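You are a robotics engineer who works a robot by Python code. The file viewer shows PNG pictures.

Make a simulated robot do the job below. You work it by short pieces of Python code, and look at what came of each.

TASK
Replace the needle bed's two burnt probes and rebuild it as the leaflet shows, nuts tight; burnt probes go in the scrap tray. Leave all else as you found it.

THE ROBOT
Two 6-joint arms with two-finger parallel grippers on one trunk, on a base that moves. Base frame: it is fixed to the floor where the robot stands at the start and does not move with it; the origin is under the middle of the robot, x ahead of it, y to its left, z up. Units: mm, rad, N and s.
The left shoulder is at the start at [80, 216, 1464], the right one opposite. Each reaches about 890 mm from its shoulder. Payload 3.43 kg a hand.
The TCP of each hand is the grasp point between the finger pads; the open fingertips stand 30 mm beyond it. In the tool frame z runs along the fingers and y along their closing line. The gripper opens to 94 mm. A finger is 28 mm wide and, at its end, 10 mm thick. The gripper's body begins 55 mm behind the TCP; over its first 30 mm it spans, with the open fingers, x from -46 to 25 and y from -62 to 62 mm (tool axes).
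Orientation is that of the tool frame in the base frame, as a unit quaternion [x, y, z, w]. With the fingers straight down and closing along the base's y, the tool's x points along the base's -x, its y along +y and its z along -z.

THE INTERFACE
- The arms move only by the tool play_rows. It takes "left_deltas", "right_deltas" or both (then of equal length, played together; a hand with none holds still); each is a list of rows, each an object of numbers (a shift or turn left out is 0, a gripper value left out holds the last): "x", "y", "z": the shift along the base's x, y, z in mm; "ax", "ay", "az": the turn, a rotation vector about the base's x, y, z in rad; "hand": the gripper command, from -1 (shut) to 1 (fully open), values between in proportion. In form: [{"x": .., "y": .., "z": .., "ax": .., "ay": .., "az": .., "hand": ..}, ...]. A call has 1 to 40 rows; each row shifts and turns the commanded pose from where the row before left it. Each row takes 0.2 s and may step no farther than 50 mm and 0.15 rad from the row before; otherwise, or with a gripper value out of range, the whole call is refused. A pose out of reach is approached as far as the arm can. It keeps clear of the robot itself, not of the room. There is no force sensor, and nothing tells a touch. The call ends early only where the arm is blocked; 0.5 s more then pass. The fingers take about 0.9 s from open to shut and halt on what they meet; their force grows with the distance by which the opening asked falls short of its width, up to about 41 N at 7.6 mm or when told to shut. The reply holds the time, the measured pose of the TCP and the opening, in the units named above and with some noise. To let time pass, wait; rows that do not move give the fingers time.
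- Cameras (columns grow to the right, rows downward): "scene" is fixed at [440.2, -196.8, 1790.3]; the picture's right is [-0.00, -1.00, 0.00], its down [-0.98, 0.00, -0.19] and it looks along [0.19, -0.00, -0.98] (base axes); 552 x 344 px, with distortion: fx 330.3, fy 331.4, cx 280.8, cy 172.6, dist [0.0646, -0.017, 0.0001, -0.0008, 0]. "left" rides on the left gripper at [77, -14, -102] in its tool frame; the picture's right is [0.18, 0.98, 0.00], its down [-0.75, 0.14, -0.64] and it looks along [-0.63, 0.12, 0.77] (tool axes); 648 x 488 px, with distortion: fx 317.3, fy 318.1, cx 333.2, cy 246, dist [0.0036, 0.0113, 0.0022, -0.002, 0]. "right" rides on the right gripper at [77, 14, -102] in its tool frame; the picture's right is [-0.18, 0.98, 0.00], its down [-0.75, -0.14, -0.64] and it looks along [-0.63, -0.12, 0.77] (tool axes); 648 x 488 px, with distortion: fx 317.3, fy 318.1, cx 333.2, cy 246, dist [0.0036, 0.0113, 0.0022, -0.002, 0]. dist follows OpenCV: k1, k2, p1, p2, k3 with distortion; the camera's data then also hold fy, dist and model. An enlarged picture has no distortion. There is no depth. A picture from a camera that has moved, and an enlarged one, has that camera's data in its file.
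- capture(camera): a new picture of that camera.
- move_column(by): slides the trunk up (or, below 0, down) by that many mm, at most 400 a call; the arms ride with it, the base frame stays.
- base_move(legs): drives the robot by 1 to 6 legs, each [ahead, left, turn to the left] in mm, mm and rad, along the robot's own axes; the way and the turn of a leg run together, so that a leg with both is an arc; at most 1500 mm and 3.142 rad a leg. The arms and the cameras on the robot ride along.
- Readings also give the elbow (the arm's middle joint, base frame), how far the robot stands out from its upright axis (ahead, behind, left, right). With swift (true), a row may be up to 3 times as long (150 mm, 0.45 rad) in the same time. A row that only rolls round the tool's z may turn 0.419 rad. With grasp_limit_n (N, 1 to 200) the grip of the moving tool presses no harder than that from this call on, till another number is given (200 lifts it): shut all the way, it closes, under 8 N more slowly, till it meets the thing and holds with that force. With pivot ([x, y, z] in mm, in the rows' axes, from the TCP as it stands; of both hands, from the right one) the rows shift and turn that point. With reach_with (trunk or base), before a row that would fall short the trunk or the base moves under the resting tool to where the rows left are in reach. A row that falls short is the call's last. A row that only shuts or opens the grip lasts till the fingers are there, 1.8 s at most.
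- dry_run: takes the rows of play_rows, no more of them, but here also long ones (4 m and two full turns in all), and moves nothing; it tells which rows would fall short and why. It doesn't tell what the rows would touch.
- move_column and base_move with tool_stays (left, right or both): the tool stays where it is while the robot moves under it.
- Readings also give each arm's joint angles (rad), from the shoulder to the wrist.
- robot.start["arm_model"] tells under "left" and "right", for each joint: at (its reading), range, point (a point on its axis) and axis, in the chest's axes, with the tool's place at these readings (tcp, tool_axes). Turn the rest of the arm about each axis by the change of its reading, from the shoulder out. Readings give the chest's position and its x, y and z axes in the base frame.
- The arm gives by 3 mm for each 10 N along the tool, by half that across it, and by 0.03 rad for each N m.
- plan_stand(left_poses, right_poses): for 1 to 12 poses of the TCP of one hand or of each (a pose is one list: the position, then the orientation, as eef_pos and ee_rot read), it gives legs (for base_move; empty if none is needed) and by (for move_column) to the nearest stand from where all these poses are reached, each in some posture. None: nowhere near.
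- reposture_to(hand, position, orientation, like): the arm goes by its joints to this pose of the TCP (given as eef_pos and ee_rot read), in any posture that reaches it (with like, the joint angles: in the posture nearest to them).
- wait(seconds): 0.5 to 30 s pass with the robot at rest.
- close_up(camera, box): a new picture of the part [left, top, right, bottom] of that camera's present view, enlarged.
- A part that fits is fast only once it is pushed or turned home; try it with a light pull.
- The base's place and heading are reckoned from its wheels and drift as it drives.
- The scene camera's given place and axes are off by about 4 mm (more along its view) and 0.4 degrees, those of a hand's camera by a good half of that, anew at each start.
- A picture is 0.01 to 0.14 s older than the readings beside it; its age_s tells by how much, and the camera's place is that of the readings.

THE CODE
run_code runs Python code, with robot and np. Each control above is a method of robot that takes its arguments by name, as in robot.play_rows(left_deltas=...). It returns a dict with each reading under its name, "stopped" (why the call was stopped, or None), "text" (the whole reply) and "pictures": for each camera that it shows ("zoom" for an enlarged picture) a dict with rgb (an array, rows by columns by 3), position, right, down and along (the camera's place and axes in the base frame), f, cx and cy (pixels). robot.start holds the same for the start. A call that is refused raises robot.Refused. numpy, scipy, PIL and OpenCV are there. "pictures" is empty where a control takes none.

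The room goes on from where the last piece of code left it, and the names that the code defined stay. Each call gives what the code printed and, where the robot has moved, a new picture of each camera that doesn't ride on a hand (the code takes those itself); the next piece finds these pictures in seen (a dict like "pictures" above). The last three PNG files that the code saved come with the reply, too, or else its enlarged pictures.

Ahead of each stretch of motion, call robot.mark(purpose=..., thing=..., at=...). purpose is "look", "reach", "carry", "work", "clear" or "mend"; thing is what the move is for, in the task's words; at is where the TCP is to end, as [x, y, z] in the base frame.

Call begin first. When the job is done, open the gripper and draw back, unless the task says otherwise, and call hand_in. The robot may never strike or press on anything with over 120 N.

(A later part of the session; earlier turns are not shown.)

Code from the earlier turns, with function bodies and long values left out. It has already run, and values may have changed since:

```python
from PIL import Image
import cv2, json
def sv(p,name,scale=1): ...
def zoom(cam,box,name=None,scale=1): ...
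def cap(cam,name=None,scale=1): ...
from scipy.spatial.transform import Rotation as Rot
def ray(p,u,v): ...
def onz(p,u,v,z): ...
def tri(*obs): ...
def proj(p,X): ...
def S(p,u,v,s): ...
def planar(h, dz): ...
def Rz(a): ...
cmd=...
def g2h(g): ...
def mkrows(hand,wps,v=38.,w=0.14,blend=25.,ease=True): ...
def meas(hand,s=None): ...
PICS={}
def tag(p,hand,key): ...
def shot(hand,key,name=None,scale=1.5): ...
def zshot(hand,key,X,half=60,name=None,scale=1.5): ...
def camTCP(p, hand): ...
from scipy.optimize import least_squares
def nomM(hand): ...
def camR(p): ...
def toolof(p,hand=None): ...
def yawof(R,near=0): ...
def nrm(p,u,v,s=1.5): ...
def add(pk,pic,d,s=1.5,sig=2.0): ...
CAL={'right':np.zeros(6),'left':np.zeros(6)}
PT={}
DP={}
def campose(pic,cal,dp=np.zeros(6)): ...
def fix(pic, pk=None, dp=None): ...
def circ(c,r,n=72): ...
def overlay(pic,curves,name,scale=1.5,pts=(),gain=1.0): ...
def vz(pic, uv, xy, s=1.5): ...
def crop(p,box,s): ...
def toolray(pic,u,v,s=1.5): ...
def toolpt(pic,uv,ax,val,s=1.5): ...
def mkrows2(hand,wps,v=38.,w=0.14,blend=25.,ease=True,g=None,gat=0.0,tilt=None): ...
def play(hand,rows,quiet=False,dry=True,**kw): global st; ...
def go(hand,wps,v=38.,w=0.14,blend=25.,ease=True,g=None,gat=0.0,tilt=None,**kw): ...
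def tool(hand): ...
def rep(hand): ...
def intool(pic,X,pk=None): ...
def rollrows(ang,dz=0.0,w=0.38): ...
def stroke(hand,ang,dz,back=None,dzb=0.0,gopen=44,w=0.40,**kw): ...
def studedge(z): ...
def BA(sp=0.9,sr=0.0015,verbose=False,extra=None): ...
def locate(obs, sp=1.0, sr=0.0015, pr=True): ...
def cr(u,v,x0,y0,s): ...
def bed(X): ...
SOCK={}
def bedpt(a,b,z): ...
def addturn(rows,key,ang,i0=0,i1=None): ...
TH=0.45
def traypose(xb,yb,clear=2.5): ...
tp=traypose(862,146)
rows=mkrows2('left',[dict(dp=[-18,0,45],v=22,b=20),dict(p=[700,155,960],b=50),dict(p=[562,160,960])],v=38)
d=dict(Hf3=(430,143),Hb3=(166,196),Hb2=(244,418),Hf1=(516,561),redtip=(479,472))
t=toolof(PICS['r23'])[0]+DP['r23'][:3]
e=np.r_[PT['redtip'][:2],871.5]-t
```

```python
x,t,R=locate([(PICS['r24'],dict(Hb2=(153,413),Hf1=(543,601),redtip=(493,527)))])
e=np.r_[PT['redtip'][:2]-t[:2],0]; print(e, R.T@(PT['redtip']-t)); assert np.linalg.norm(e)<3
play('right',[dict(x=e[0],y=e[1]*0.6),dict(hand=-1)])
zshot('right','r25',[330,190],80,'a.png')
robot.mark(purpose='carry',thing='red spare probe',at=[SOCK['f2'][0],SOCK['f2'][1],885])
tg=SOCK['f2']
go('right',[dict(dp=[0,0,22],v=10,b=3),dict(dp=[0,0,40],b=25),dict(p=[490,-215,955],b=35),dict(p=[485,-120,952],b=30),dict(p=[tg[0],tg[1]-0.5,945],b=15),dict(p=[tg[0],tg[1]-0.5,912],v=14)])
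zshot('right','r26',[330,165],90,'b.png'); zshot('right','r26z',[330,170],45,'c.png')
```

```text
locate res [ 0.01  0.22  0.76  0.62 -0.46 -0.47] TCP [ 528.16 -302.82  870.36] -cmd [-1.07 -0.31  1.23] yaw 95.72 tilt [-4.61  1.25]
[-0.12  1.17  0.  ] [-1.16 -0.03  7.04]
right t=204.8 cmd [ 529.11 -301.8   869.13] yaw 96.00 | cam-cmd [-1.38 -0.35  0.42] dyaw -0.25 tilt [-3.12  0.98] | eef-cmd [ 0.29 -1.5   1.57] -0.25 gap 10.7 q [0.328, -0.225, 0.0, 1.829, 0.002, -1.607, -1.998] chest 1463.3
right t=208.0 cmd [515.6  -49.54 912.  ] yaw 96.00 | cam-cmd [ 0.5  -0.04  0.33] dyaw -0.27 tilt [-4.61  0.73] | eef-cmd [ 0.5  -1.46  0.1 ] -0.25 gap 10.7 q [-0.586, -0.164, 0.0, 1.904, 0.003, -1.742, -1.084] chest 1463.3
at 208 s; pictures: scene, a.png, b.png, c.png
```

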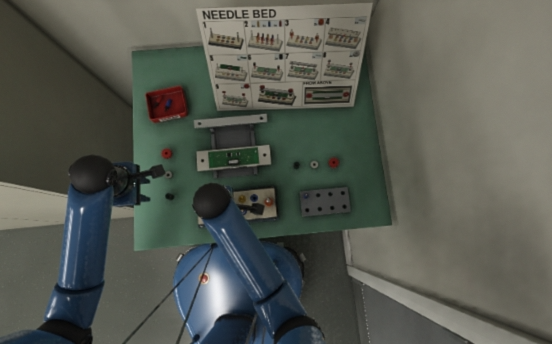

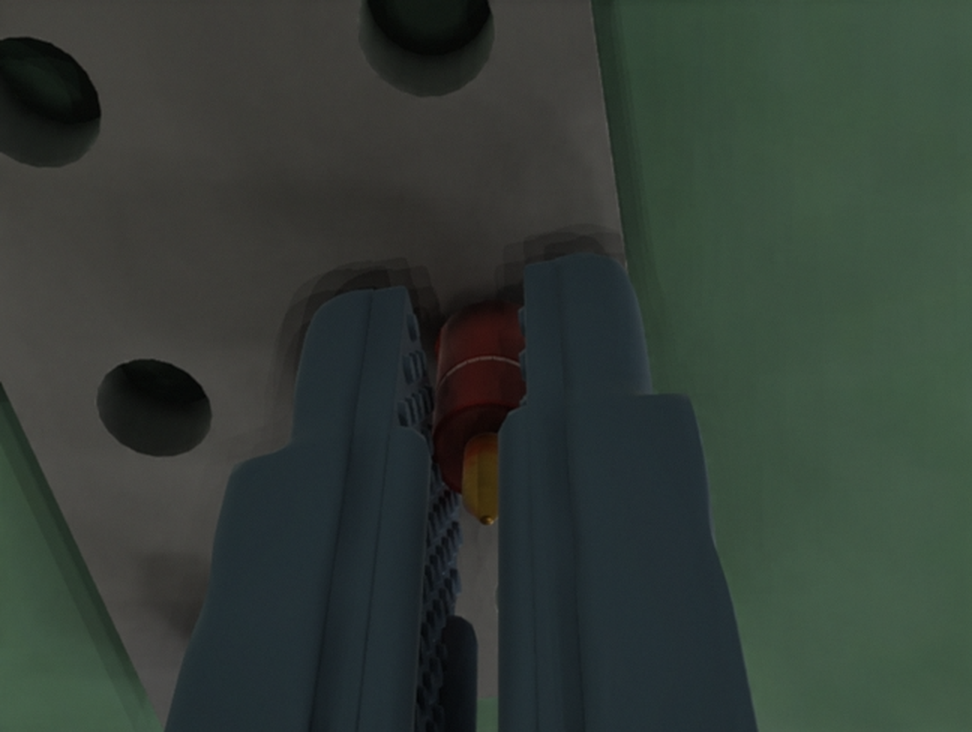

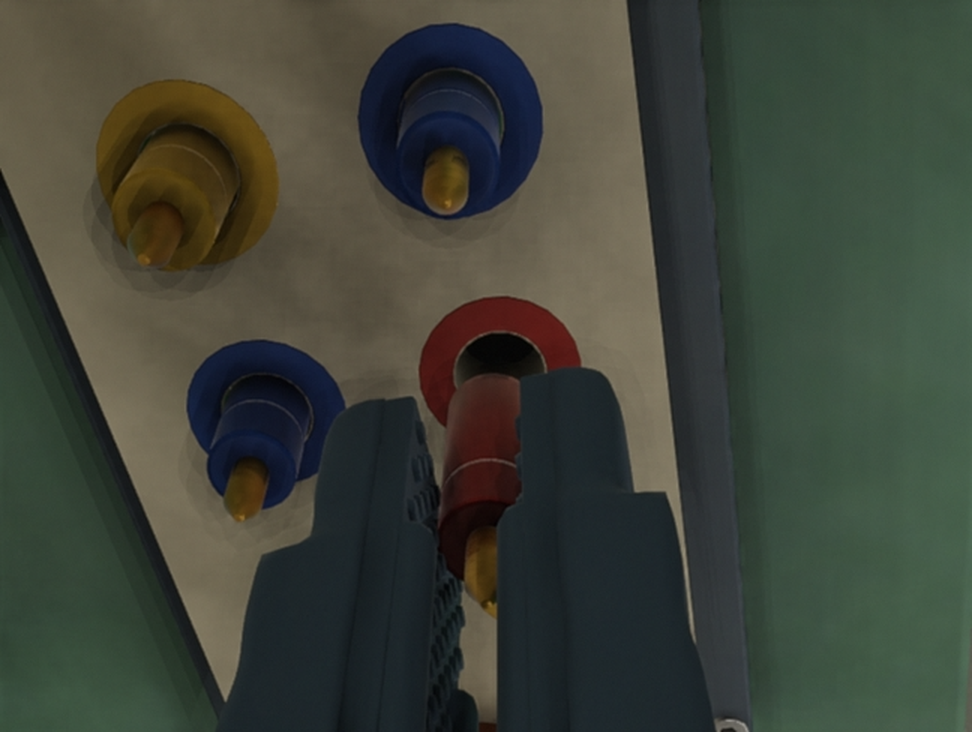

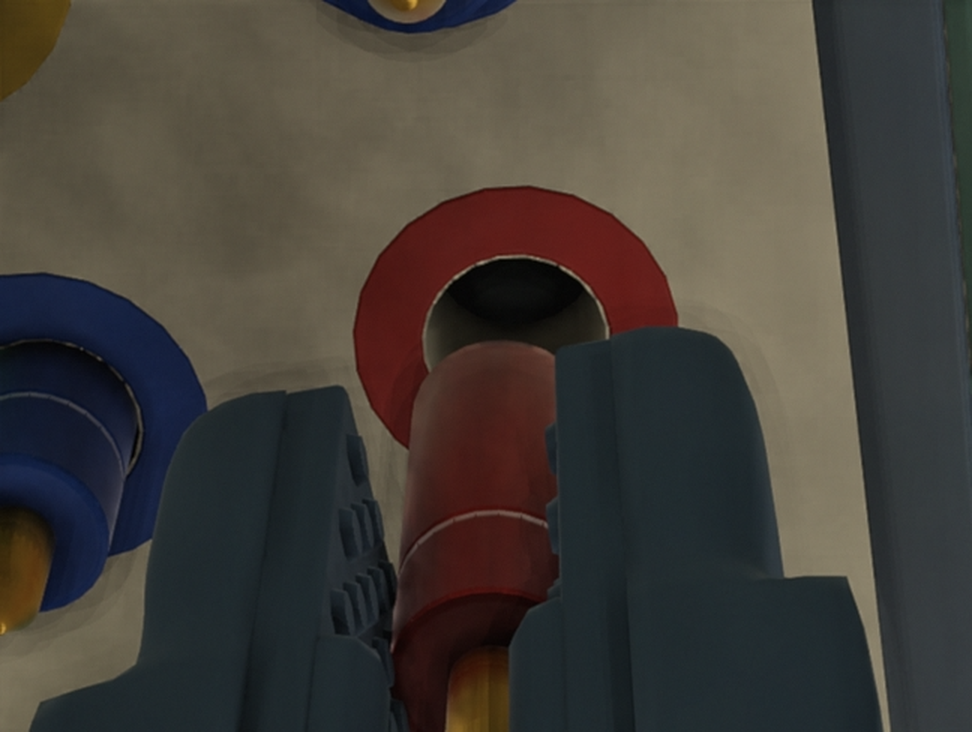

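```python
def toolcam(pic):
    q=dict(pic); h=pic['hand']; Rm,tm=nomM(h); cal=CAL[h]; R=Rot.from_rotvec(cal[3:]).as_matrix()@Rm
    q['position']=tm+cal[:3]; q['right'],q['down'],q['along']=R.T; return q
def circ3(c,ax,r,n=180):
    ax=np.array(ax,float); ax/=np.linalg.norm(ax); e1=np.cross(ax,[0,1,0.]); e1/=np.linalg.norm(e1); e2=np.cross(ax,e1)
    a=np.linspace(0,2*np.pi,n); return np.array(c)+r*(np.outer(np.cos(a),e1)+np.outer(np.sin(a),e2))
def cdist(pic,C,pts,s=1.5):
    uv=(proj(pic,C)+.5)*s-.5; out=[]
    A=uv[:-1];B=uv[1:];d=B-A; L=(d*d).sum(1)+1e-12; cen=uv.mean(0)
    for p in np.array(pts,float):
        t=np.clip(((p-A)*d).sum(1)/L,0,1); Q=A+d*t[:,None]; k=np.argmin(np.linalg.norm(Q-p,axis=1))
        out.append(np.linalg.norm(Q[k]-p)*np.sign((p-Q[k])@(Q[k]-cen)))
    return np.array(out)
def fitprobe(pic,bot,line,top,tip=None,z0=50.3):
    tc=toolcam(pic)
    def f(x):
        c=x[:3]; ax=np.array([x[3],x[4],-1.]); ax/=np.linalg.norm(ax)
        r=[cdist(tc,circ3(c+ax*0.3,ax,5.9),bot)/3,cdist(tc,circ3(c+ax*22,ax,6),line)/2,cdist(tc,circ3(c+ax*31.7,ax,6),top)/3,[(c[2]-z0)/0.5,x[3]/0.03,x[4]/0.03]]
        if tip: r.append(((proj(toolcam(tip[0]),c+ax*43.4)[0]+.5)*1.5-.5-tip[1])/2)
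        return np.concatenate(r)
    s=least_squares(f,[0,0,z0,0,0],x_scale=[1,1,1,.02,.02]); print('probe',s.x[:3],'tilt mrad',s.x[3:]*1000,'res',s.fun); return s.x
pz=PICS['r26z']
xp=fitprobe(pz,[(415,398),(430,373),(460,350),(495,341),(530,345),(553,354)],[(404,560),(425,535),(455,517),(490,513),(520,515),(546,524)],[(394,648),(420,618),(450,601),(490,593),(530,597)],(PICS['r25'],(488,522)))
x,t,R=locate([(PICS['r26'],dict(sf3=(451,121),sb3=(187,175),sb2=(266,409),sf2=(500,371)))])
a=fix(pz,dp=x)
def fitcirc(pic,z,r,pts,c0,freer=False):
    s=least_squares(lambda c:np.r_[cdist(pic,circ([c[0],c[1],z],c[2],180),pts),(c[2]-r)*(1 if freer else 100)],[c0[0],c0[1],r]); return s.x,s.fun
print(fitcirc(a,850,6.4,[(424,340),(440,296),(475,265),(520,255),(565,268),(595,298),(608,335)],SOCK['f2'],True),SOCK['f2'])
B=t+R@xp[:3]; print('foot',B,'axis',R@np.array([xp[3],xp[4],-1])*1000)
ax=np.array([xp[3],xp[4],-1.])
overlay(toolcam(pz),[circ3(xp[:3]+ax*h,ax,6) for h in (0,22,32)],'a.png',gain=1.4)
```

```text
probe [-0.78  0.03 50.41] tilt mrad [ -0.  -11.5] res [ 0.36  0.16  0.33  0.54  0.74  1.26 -0.14 -0.68 -0.51 -1.96 -1.47 -1.08  0.78  0.58  0.84  1.21  1.87  0.21 -0.   -0.38 -0.6   0.85]
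locate res [-0.52  0.39  0.28 -1.47  0.33  0.89 -0.29  0.34] TCP [516.92 -49.73 912.58] -cmd [ 1.32 -0.19  0.58] yaw 95.72 tilt [-4.57  0.82]
(array([515.48, -48.6 ,   6.46]), array([ 0.78, -1.21, -0.05,  0.73,  0.38, -0.73,  0.14,  0.06])) [515.6  -49.04 850.  ]
foot [516.58 -48.91 862.17] axis [ 16.02   0.34 999.94]
at 208 s; pictures: a.png
```

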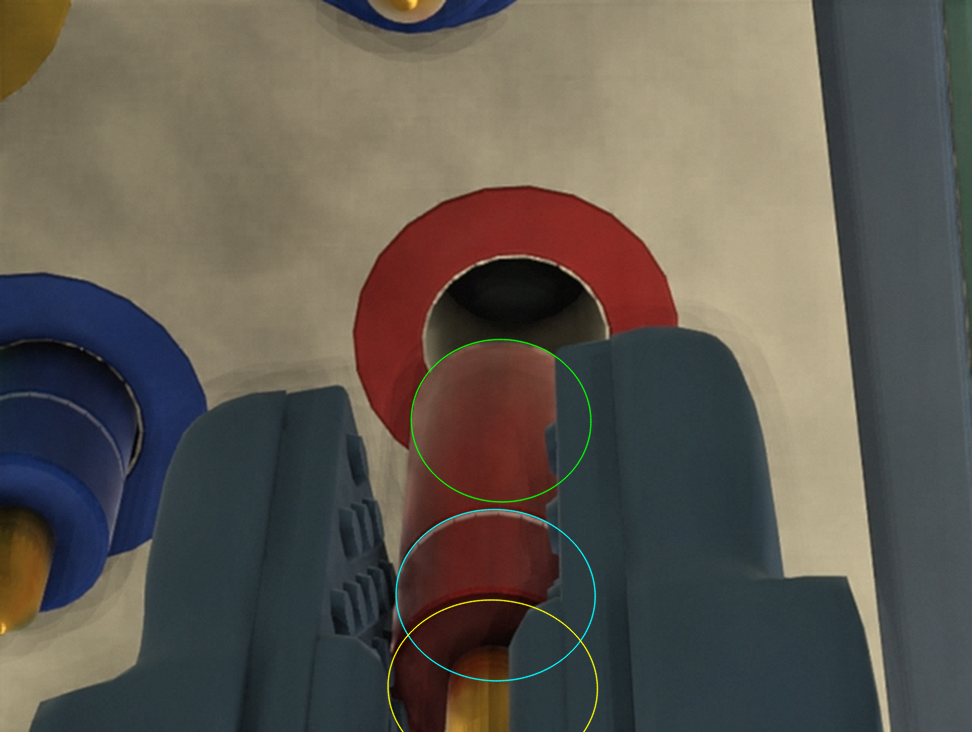

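```python
play('right',[dict(x=-1.0,y=0.3,z=-6),dict(z=-4)])
zshot('right','r27',[330,165],90,'b.png'); zshot('right','r27z',[330,170],45,'c.png')
```

```text
right t=208.8 cmd [514.6  -49.24 902.  ] yaw 96.00 | cam-cmd [-0.58  0.21  0.15] dyaw -0.30 tilt [-2.94  2.21] | eef-cmd [ 0.6   0.04 -0.9 ] -0.25 gap 10.7 q [-0.593, -0.168, 0.0, 1.876, 0.003, -1.71, -1.077] chest 1463.3
at 209 s; pictures: scene, b.png, c.png
```

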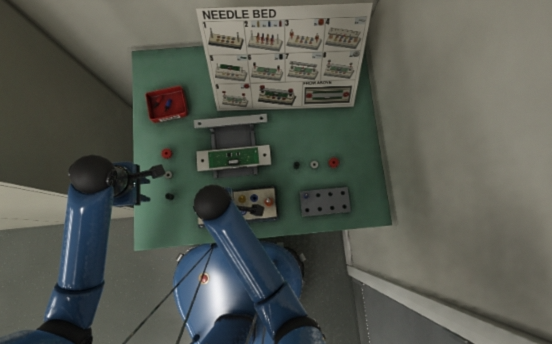

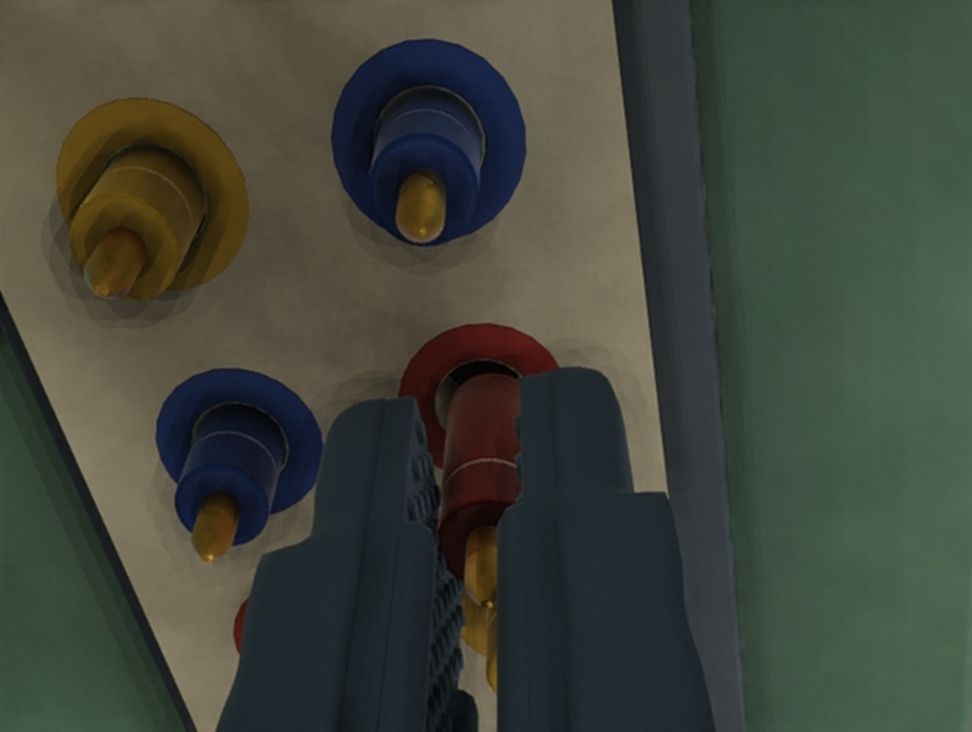

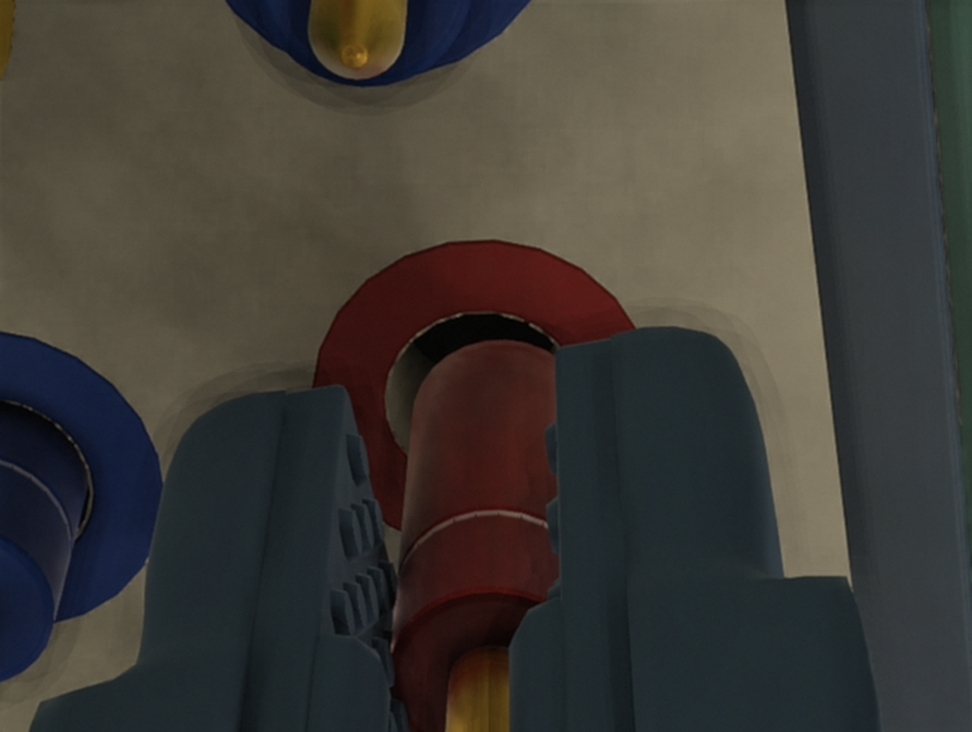

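```python
x,t,R=locate([(PICS['r27'],dict(sf3=(429,143),sb3=(152,199),sb2=(239,441)))])
a=fix(PICS['r27z'],dp=x)
c,res=fitcirc(a,850,6.43,[(397,443),(385,405),(397,360),(430,326),(480,313),(520,318),(552,338)],SOCK['f2']); print(c,res)
B=t+R@xp[:3]; print('foot',B,'need',c[:2]-B[:2])
```

```text
locate res [-0.57  0.51  0.19 -1.32  0.29  0.94] TCP [514.57 -49.15 902.38] -cmd [-0.04  0.09  0.38] yaw 95.69 tilt [-2.93  2.29]
[515.54 -48.87   6.44] [ 1.97  1.23 -0.95 -0.39 -0.93  1.48  1.82  0.61]
foot [514.31 -48.26 851.98] need [ 1.23 -0.61]
at 209 s; pictures: none, as the robot has not moved
```

```python
play('right',[dict(x=0.7,y=-0.35,z=-0.8)])
zshot('right','r28',[330,165],90); zshot('right','r28z',[330,170],45,'c.png')
def track(p0,p1,uv,h=22,srch=60):
    # sub-pixel shift of the patch at uv (1.5x coords) from picture p0 to p1
    g0=cv2.cvtColor(p0['rgb'],cv2.COLOR_RGB2LAB).astype(np.float32); g1=cv2.cvtColor(p1['rgb'],cv2.COLOR_RGB2LAB).astype(np.float32)
    u=int(round(uv[0]/1.5)); v=int(round(uv[1]/1.5)); T=g0[max(0,v-h):v+h+1,max(0,u-h):u+h+1]
    x0=max(0,u-h-srch); y0=max(0,v-h-srch); I=g1[y0:v+h+srch+1,x0:u+h+srch+1]
    M=cv2.matchTemplate(I,T,cv2.TM_CCOEFF_NORMED); _,mx,_,(a,b)=cv2.minMaxLoc(M)
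    def sub(m1,m0,p1_): d=m1-2*m0+p1_; return 0.5*(m1-p1_)/d if d else 0
    da=sub(*M[b,a-1:a+2]) if 0<a<M.shape[1]-1 else 0; db=sub(*M[b-1:b+2,a]) if 0<b<M.shape[0]-1 else 0
    return (uv[0]+1.5*(x0+a+da-max(0,u-h)),uv[1]+1.5*(y0+b+db-max(0,v-h))),mx
d0=dict(sf3=(429,143),sb3=(152,199),sb2=(239,441))
d1={k:track(PICS['r27'],PICS['r28'],v,70,25)[0] for k,v in d0.items()}; print(d1)
x,t,R=locate([(PICS['r28'],d1)]); B=t+R@xp[:3]; print('foot',B,'need',c[:2]-B[:2])
```

```text
right t=209.3 cmd [515.3  -49.59 901.2 ] yaw 96.00 | cam-cmd [ 0.06 -0.42  1.4 ] dyaw -0.22 tilt [-4.46  0.39] | eef-cmd [ 0.2  -1.01 -0.2 ] -0.25 gap 10.7 q [-0.59, -0.164, 0.0, 1.873, 0.003, -1.71, -1.08] chest 1463.3
{'sf3': (np.float32(442.022), np.float32(141.80981)), 'sb3': (np.float32(164.7226), np.float32(198.16042)), 'sb2': (np.float32(249.75282), np.float32(440.1539))}
locate res [-0.74  0.82  0.32 -1.35  0.32  0.81] TCP [516.06 -49.29 902.87] -cmd [0.75 0.3  1.67] yaw 95.77 tilt [-4.45  0.54]
foot [515.72 -48.48 852.46] need [-0.18 -0.38]
at 209 s; pictures: scene, c.png
```

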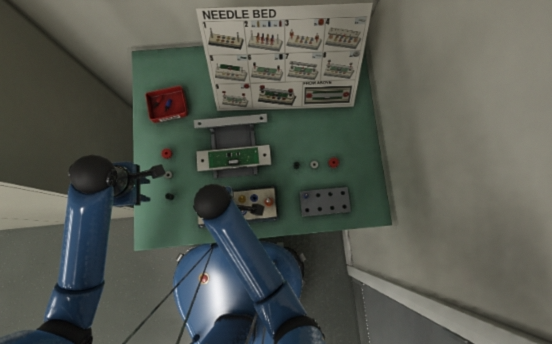

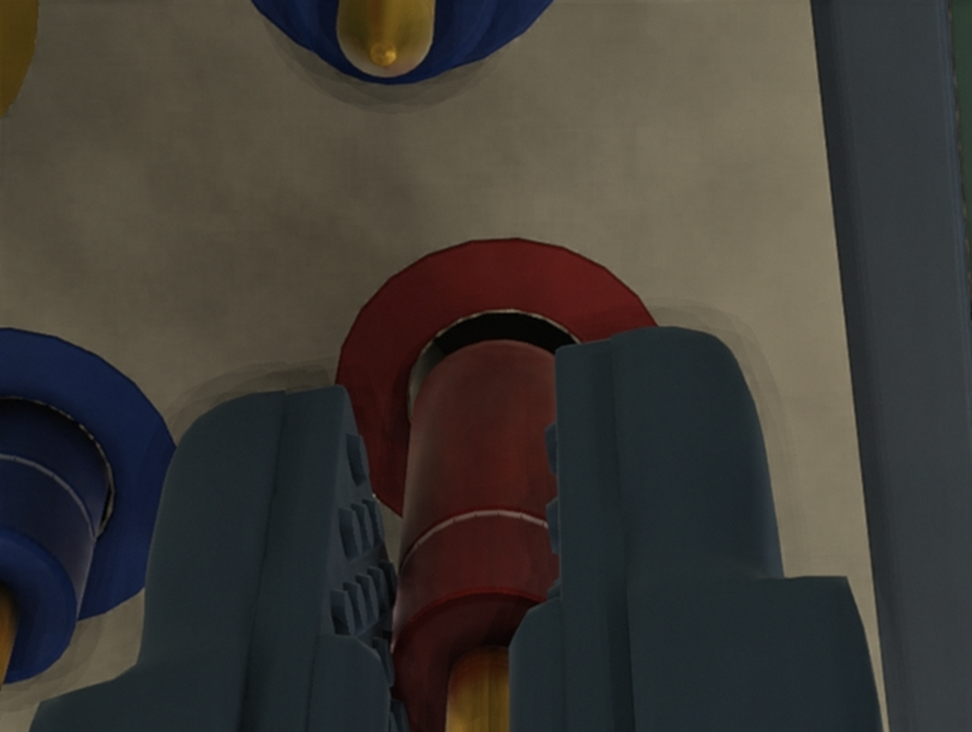

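```python
robot.mark(purpose='work',thing='red spare probe',at=[SOCK['f2'][0],SOCK['f2'][1],884])
play('right',[dict(y=-0.2,z=-3),dict(z=-3.5)])
zshot('right','r29',[330,165],90); zshot('right','r29z',[330,170],45,'c.png')
d2={k:track(PICS['r28'],PICS['r29'],v,70,30)[0] for k,v in d1.items()}
x,t,R=locate([(PICS['r29'],d2)]); B=t+R@xp[:3]; print('foot',B,'need',c[:2]-B[:2])
```

```text
right t=210.0 cmd [515.3  -49.79 894.7 ] yaw 96.00 | cam-cmd [-0.27  1.23  0.8 ] dyaw -0.30 tilt [-3.81  2.89] | eef-cmd [ 0.3   0.19 -1.  ] -0.25 gap 10.7 q [-0.59, -0.168, 0.0, 1.854, 0.003, -1.686, -1.08] chest 1463.3
locate res [-1.16  0.44  0.22 -1.63  0.93  1.04] TCP [515.58 -49.71 895.07] -cmd [0.27 0.08 0.37] yaw 95.71 tilt [-3.87  2.9 ]
foot [515.27 -48.79 844.67] need [ 0.27 -0.08]
at 210 s; pictures: scene, c.png
```

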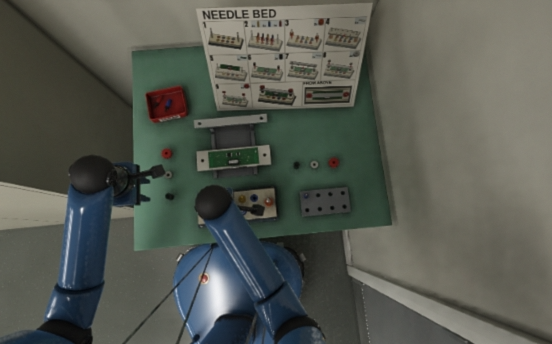

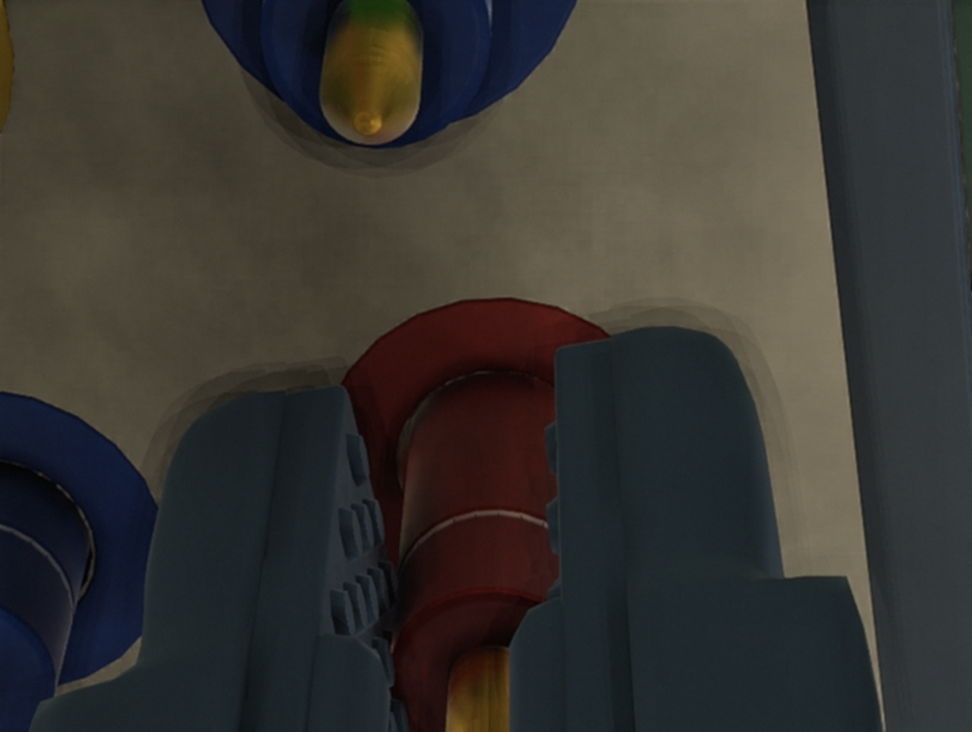

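```python
play('right',[dict(z=-4),dict(z=-4),dict(z=-3),dict(z=-2.5),dict(z=-2)])
zshot('right','r30',[330,165],90,'b.png'); zshot('right','r30z',[330,170],45,'c.png')
d3={k:track(PICS['r29'],PICS['r30'],v,60,35) for k,v in d2.items()}; print(d3); d3={k:v[0] for k,v in d3.items()}
x,t,R=locate([(PICS['r30'],d3)]); B=t+R@xp[:3]; print('foot',B,'need',c[:2]-B[:2])
```

```text
right t=211.2 cmd [515.3  -49.79 879.2 ] yaw 96.00 | cam-cmd [-0.35  1.99  4.37] dyaw -0.32 tilt [ 0.06 -0.37] | eef-cmd [-0.2   0.39  5.1 ] -0.25 gap 10.7 q [-0.592, -0.162, 0.0, 1.813, 0.002, -1.653, -1.079] chest 1463.7
{'sf3': ((np.float32(439.46097), np.float32(190.77945)), 0.8423295617103577), 'sb3': ((np.float32(129.26138), np.float32(250.53313)), 0.8875663876533508), 'sb2': ((np.float32(223.41008), np.float32(505.3875)), 0.917446494102478)}
locate res [-2.29 -0.04  0.28 -1.83  2.1   2.1 ] TCP [516.02 -48.21 883.57] -cmd [0.72 1.58 4.37] yaw 95.72 tilt [ 0.09 -0.18]
foot [515.91 -47.45 833.16] need [-0.37 -1.42]
at 211 s; pictures: scene, b.png, c.png
```

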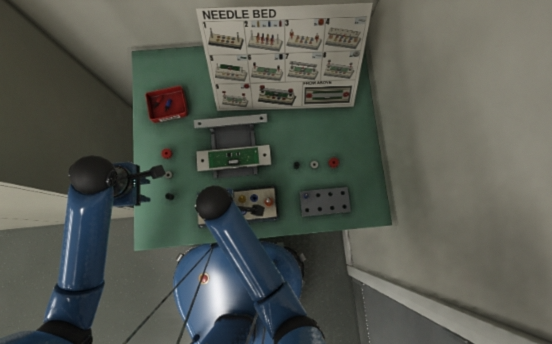

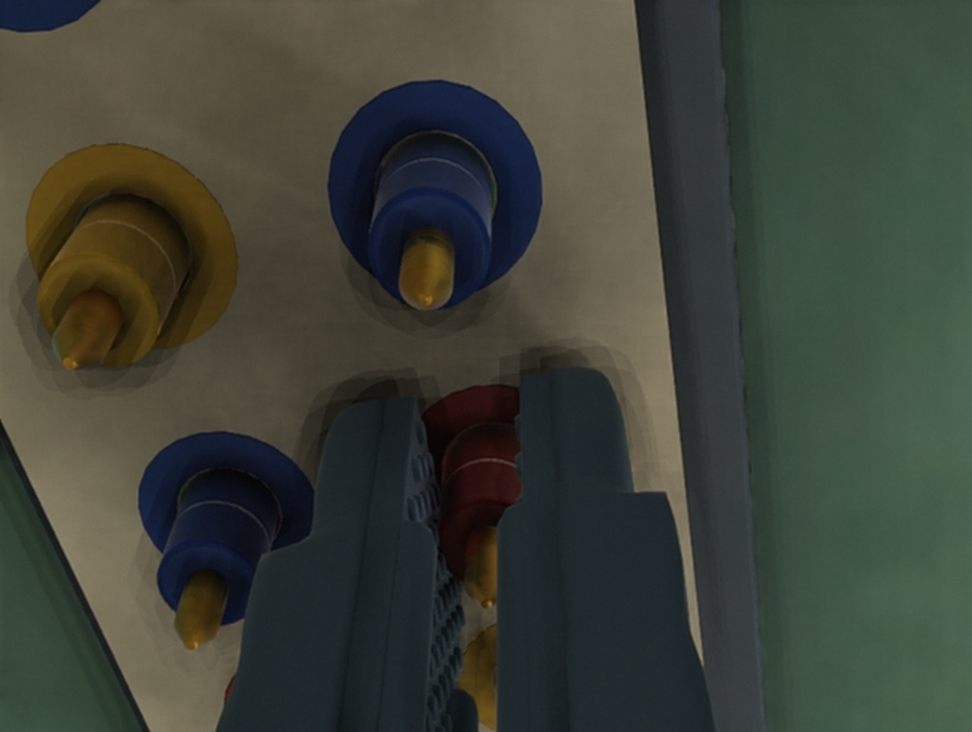

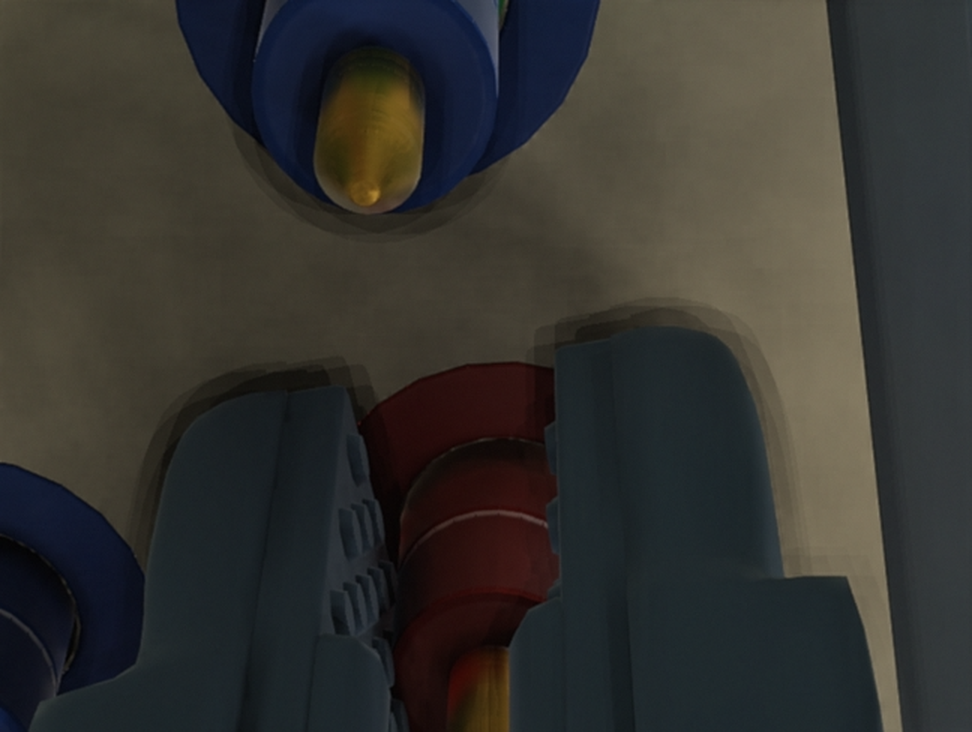

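```python
play('right',[dict(z=3.5),dict(z=3.0)])
zshot('right','r31',[330,165],90); zshot('right','r31z',[330,170],45,'c.png')
```

```text
right t=212.1 cmd [515.3  -49.79 885.7 ] yaw 96.00 | cam-cmd [ 0.54  0.53 -0.07] dyaw -0.28 tilt [-6.35  0.9 ] | eef-cmd [ 0.1  -0.81  0.9 ] -0.25 gap 10.7 q [-0.586, -0.164, 0.0, 1.824, 0.005, -1.665, -1.084] chest 1463.8
at 212 s; pictures: scene, c.png
```

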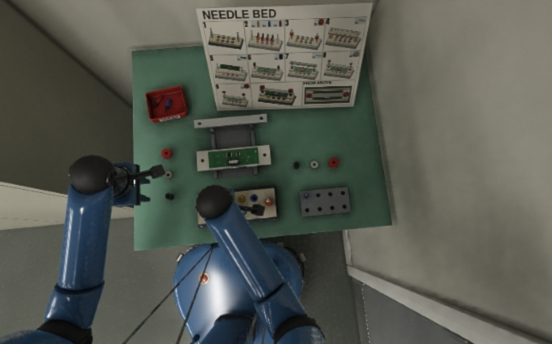

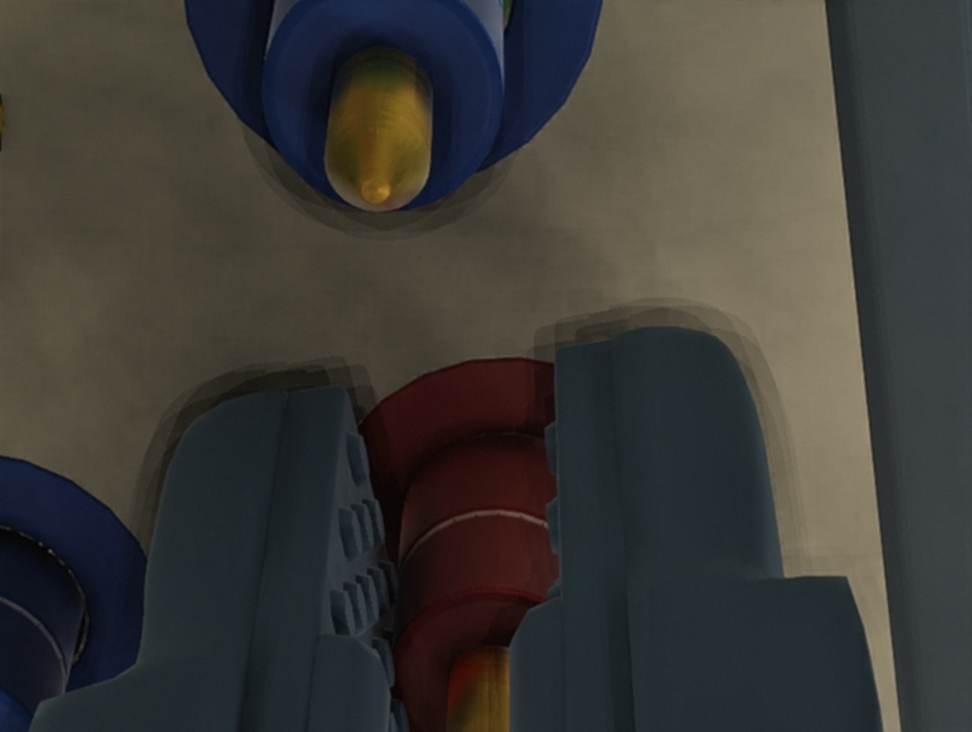

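```python
play('right',[dict(z=2.5)])
zshot('right','r32',[330,165],90); zshot('right','r32z',[330,170],45,'c.png')
```

```text
right t=212.6 cmd [515.3  -49.79 888.2 ] yaw 96.00 | cam-cmd [0.94 0.43 0.93] dyaw -0.28 tilt [-3.44  1.91] | eef-cmd [ 1.1  -1.21  0.4 ] -0.25 gap 10.7 q [-0.588, -0.166, 0.0, 1.834, 0.003, -1.67, -1.082] chest 1463.9
at 213 s; pictures: scene, c.png
```

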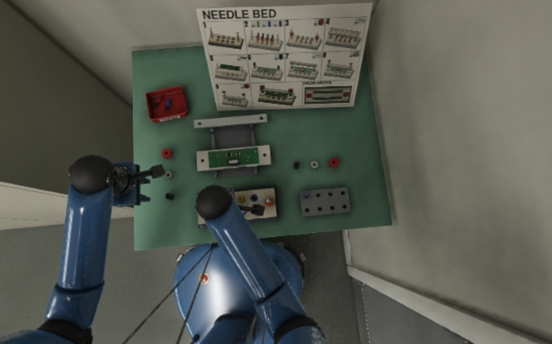

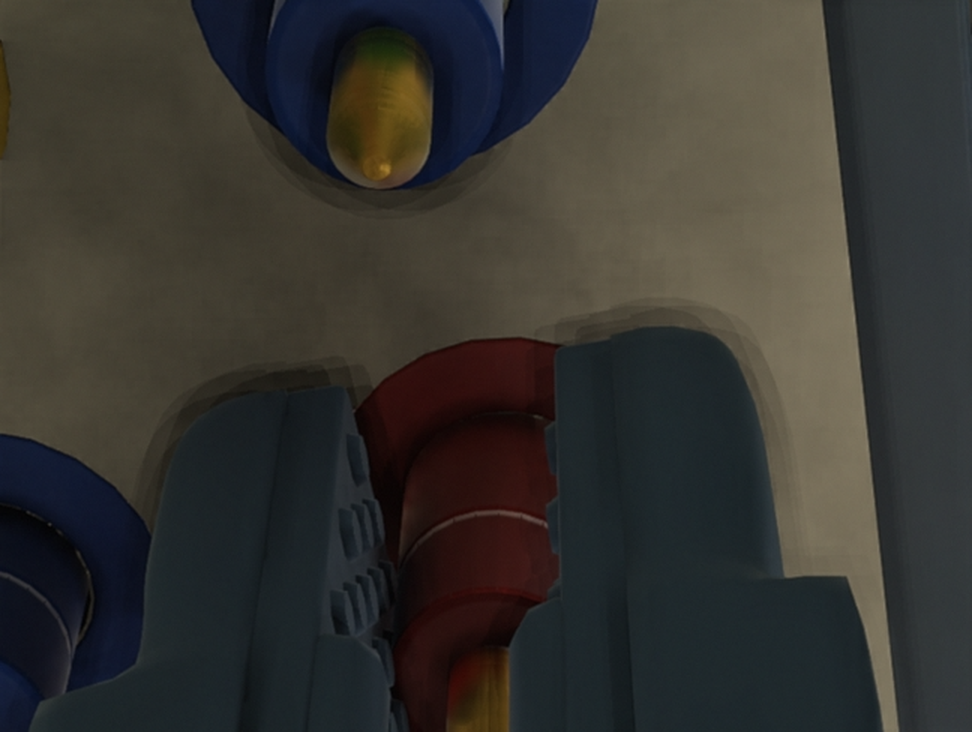

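```python
def crop2(p,box,s,gain=1.8):
    b=[int(v/1.5) for v in box]; return Image.fromarray(p['rgb']).crop(b).resize(((b[2]-b[0])*s,(b[3]-b[1])*s),Image.BICUBIC).point(lambda v:min(255,v*gain))
W=Image.new('RGB',(1280,960))
W.paste(crop2(PICS['l10'],(390,250,610,470),3),(0,0)); W.paste(crop2(PICS['l11'],(420,220,660,460),3),(460,0))
W.paste(crop2(PICS['l17'],(400,270,630,490),3,2.5),(0,480)); W.paste(crop2(PICS['l18'],(420,220,660,460),3,2.5),(460,480))
W.save('a.png')
def loc(pic,d): return fix(pic,dp=locate([(pic,d)],pr=False)[0])
V={'l9':(loc(PICS['l9'],dict(sf2=(505,343),sf3=(555,105),sb2=(280,300),scrBL=(121,655))),dict(f3=(568,182),b2=(255,395),f1=(465,629),b3=(267,124))),
   'l13':(loc(PICS['l13'],dict(sf2=(502,260),sb2=(216,207),sb1=(196,468))),dict(b2=(189,309),b1=(167,582),f3=(573,31))),
   'r26':(loc(PICS['r26'],dict(sf3=(451,121),sb3=(187,175),sb2=(266,409),sf2=(500,371))),dict(f3=(448,204),b3=(144,261),b2=(242,518))),
   'r22':(fix(PICS['r22b'],'r22'),dict(b3=(409,294),b2=(430,449),b1=(448,579),f1=(614,556),f4=(599,73))),
   'l16':(loc(PICS['l16'],dict(sb4=(493,388),postR=(812,422),railFRi=(70,240))),dict(b3=(457,656),f4=(721,513)))}
for k,(p,d) in V.items():
    for n,uv in d.items(): print(k,n,onz(*S(p,*uv,1.5),877.7)[:2]-SOCK[n][:2])
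```

```text
l9 f3 [-0.24  0.49]
l9 b2 [-0.59  0.14]
l9 f1 [ 0.01 -0.22]
l9 b3 [-0.07  0.52]
l13 b2 [-0.59  0.17]
l13 b1 [-0.34  0.02]
l13 f3 [-0.03  0.51]
r26 f3 [-0.43  0.46]
r26 b3 [-0.03  0.62]
r26 b2 [-0.45  0.57]
r22 b3 [-0.12 -0.04]
r22 b2 [-0.25 -0.01]
r22 b1 [-0.41 -0.32]
r22 f1 [-0.23 -0.51]
r22 f4 [0.13 0.32]
l16 b3 [-0.31  0.36]
l16 f4 [-0.24  0.42]
at 213 s; pictures: a.png
```

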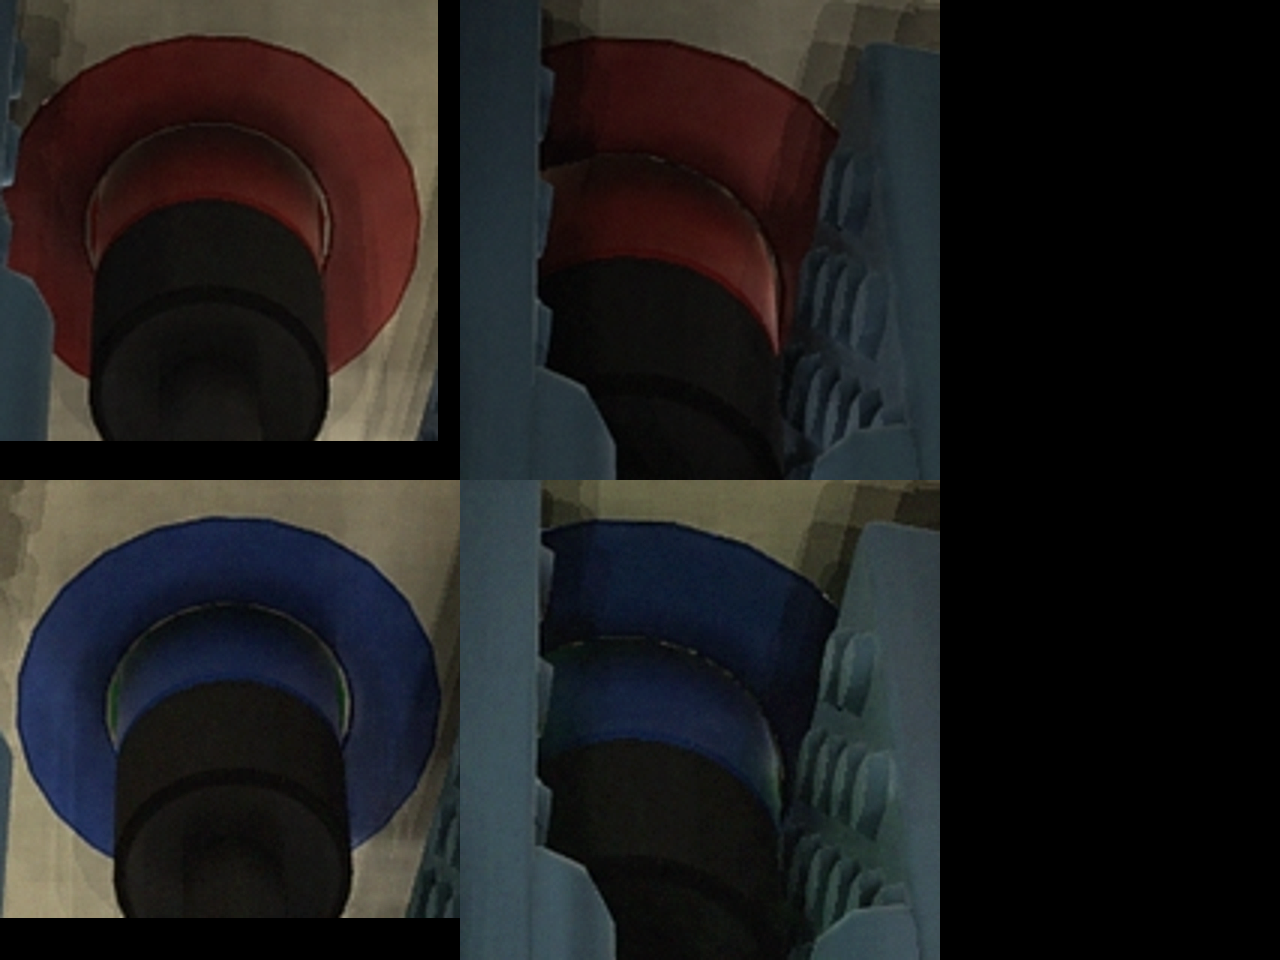

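```python
play('right',[dict(z=-4),dict(z=-3.5),dict(z=-3),dict(z=-3),dict(z=0)])
zshot('right','r33z',[330,170],45)
play('right',[dict(z=5),dict(z=4.5),dict(z=3)])
zshot('right','r34z',[330,170],45)
Image.fromarray(np.hstack([PICS['r33z']['rgb'],PICS['r34z']['rgb']])).point(lambda v:min(255,v*1.5)).save('a.png')
```

```text
right t=213.6 cmd [515.3  -49.79 874.7 ] yaw 96.00 | cam-cmd [-0.42  1.41  9.12] dyaw -0.35 tilt [-1.14 -2.17] | eef-cmd [-0.1  -0.11  8.7 ] -0.25 gap 10.7 q [-0.592, -0.161, 0.0, 1.812, 0.002, -1.651, -1.079] chest 1463.1
right t=214.6 cmd [515.3  -49.79 887.2 ] yaw 96.00 | cam-cmd [0.42 0.24 0.84] dyaw -0.24 tilt [-5.99  1.02] | eef-cmd [ 1.7  -0.51  1.8 ] -0.16 gap 10.7 q [-0.588, -0.162, 0.0, 1.831, 0.005, -1.672, -1.084] chest 1463.4
at 215 s; pictures: scene, a.png
```

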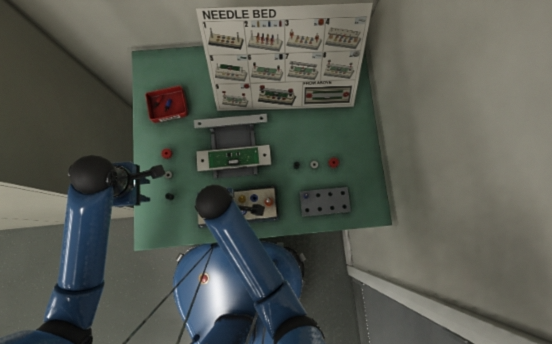

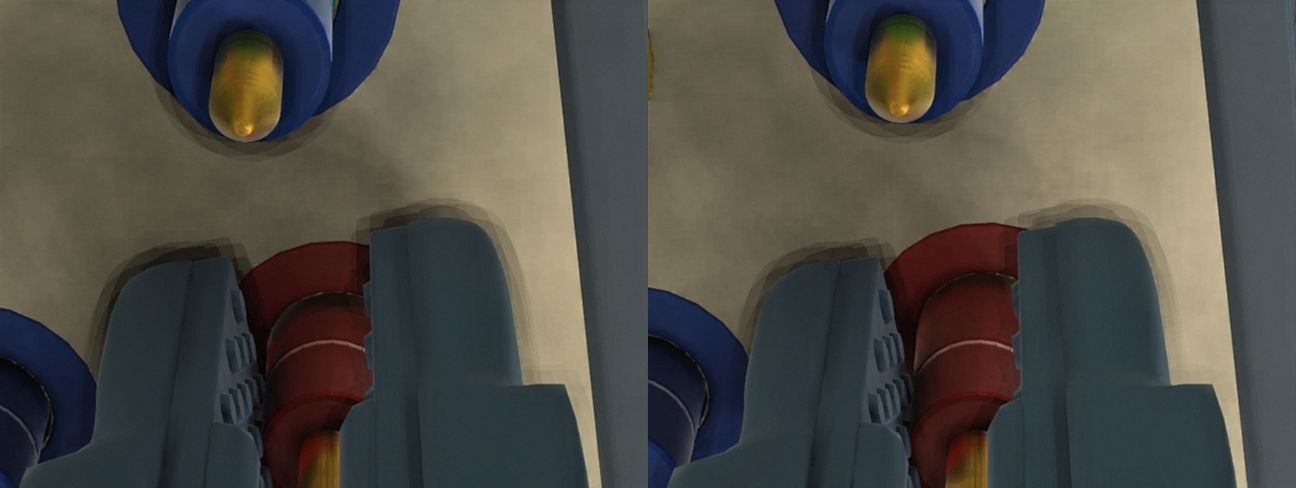

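```python
play('right',[dict(z=-3),dict(z=-2)],quiet=True)
robot.mark(purpose='clear',thing='red spare probe',at=[515.5,-49,940])
play('right',[dict(hand=g2h(24))])
zshot('right','r35',[330,165],90,'a.png')
robot.mark(purpose='reach',thing='blue spare probe',at=[564,-261.7,871])
go('right',[dict(dp=[0,0,30],v=16,b=5),dict(dp=[0,0,55],b=30),dict(p=[545,-160,982],b=40),dict(p=[564,-261,955],b=25),dict(p=[564,-261,900],v=18,b=3),dict(p=[564,-261,870.5],v=13)])
zshot('right','r36',[330,190],80,'b.png'); shot('right','r36f')
```

```text
right t=216.2 cmd [515.3  -49.79 882.2 ] yaw 96.00 | cam-cmd [1.28 0.44 0.57] dyaw -0.24 tilt [2.39 1.96] | eef-cmd [0.8  0.59 1.  ] -0.25 gap 24.4 q [-0.59, -0.166, 0.0, 1.815, 0.0, -1.646, -1.082] chest 1464.1
right t=219.5 cmd [ 564.  -261.   870.5] yaw 96.00 | cam-cmd [1.65 0.51 1.54] dyaw -0.30 tilt [1.27 1.64] | eef-cmd [ 0.4 -1.5  1.5] -0.25 gap 24.4 q [0.159, -0.157, 0.0, 1.772, 0.003, -1.614, -1.829] chest 1464.1
at 220 s; pictures: scene, a.png, b.png
```

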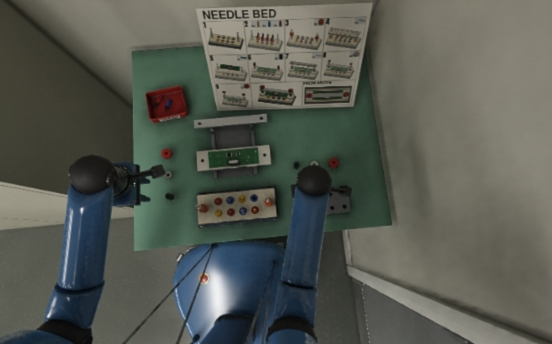

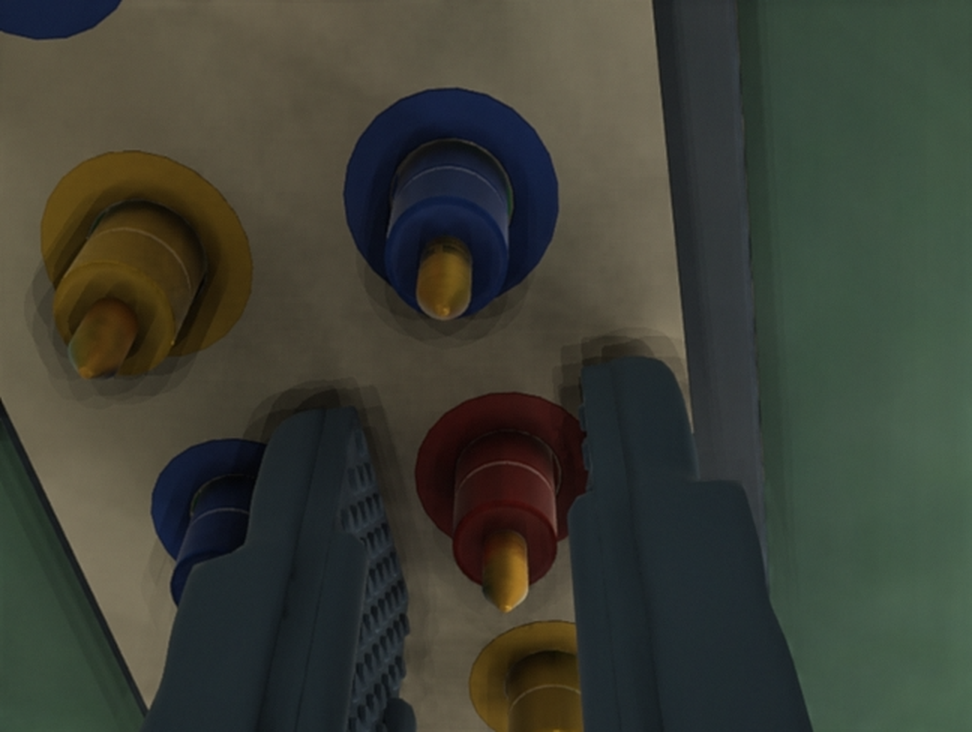

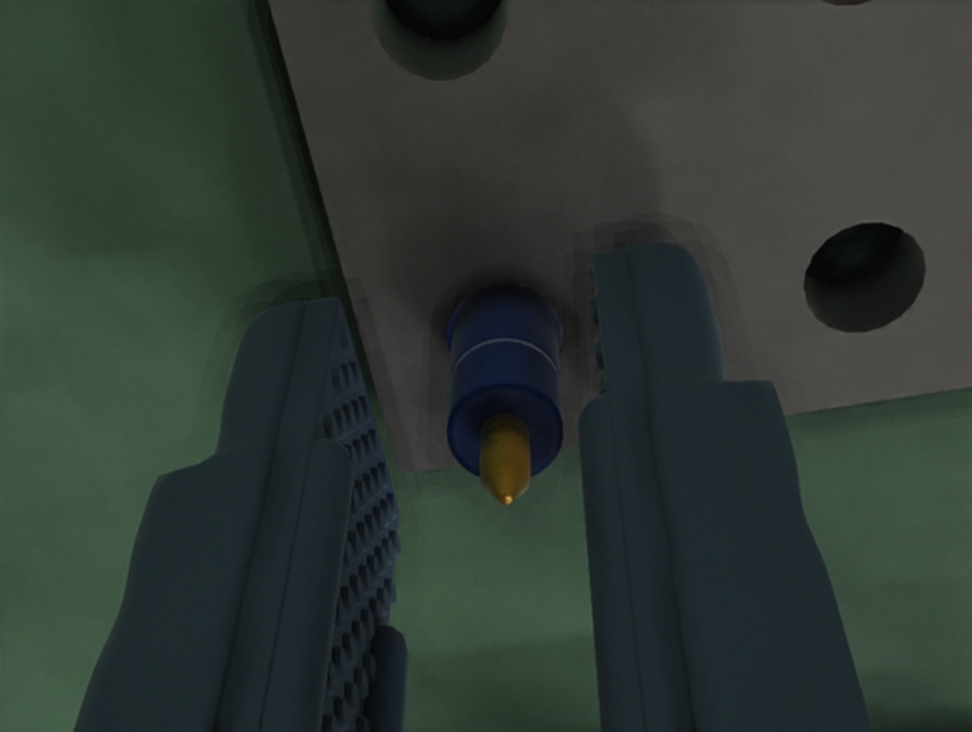

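```python
x,t,R=locate([(PICS['r36'],dict(Hf1=(865,277),bluetip=(508,501),kBL=(399,473)))])
e=np.r_[PT['bluetip'][:2]-t[:2],0]; print(e, R.T@(PT['bluetip']-t)); assert np.linalg.norm(e)<3
play('right',[dict(x=e[0]*0.7,y=e[1]*0.6),dict(hand=-1)])
zshot('right','r37',[330,190],80,'a.png')
robot.mark(purpose='carry',thing='blue spare probe',at=[SOCK['b4'][0],SOCK['b4'][1],885])
tg=SOCK['b4']
go('right',[dict(dp=[0,0,22],v=10,b=3),dict(dp=[0,0,45],b=25),dict(p=[598,-200,955],b=30),dict(p=[592,-125,952],b=20),dict(p=[tg[0]-0.5,tg[1]-0.3,945],b=12),dict(p=[tg[0]-0.5,tg[1]-0.3,907],v=13)])
zshot('right','r38',[350,165],90,'b.png'); zshot('right','r38z',[330,170],45,'c.png')
```

```text
locate res [ 0.43  0.28 -0.78 -0.17  0.47 -0.23] TCP [ 565.79 -261.    871.87] -cmd [ 1.79 -0.    1.37] yaw 95.7 tilt [0.91 1.63]
[-1.62 -0.84  0.  ] [0.69 1.71 8.23]
right t=220.6 cmd [ 562.87 -261.5   870.5 ] yaw 96.00 | cam-cmd [1.24 0.45 2.63] dyaw -0.23 tilt [0.8  2.87] | eef-cmd [ 0.23 -2.3   2.  ] -0.25 gap 10.4 q [0.161, -0.161, 0.0, 1.78, 0.003, -1.616, -1.831] chest 1464.1
right t=223.4 cmd [ 555.71 -113.75  907.  ] yaw 96.00 | cam-cmd [-0.1   0.07  1.05] dyaw -0.31 tilt [1.67 1.84] | eef-cmd [ 0.19 -0.35  1.7 ] -0.25 gap 10.4 q [-0.34, -0.145, 0.0, 1.878, 0.002, -1.73, -1.332] chest 1464.1
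at 223 s; pictures: scene, a.png, b.png, c.png
```

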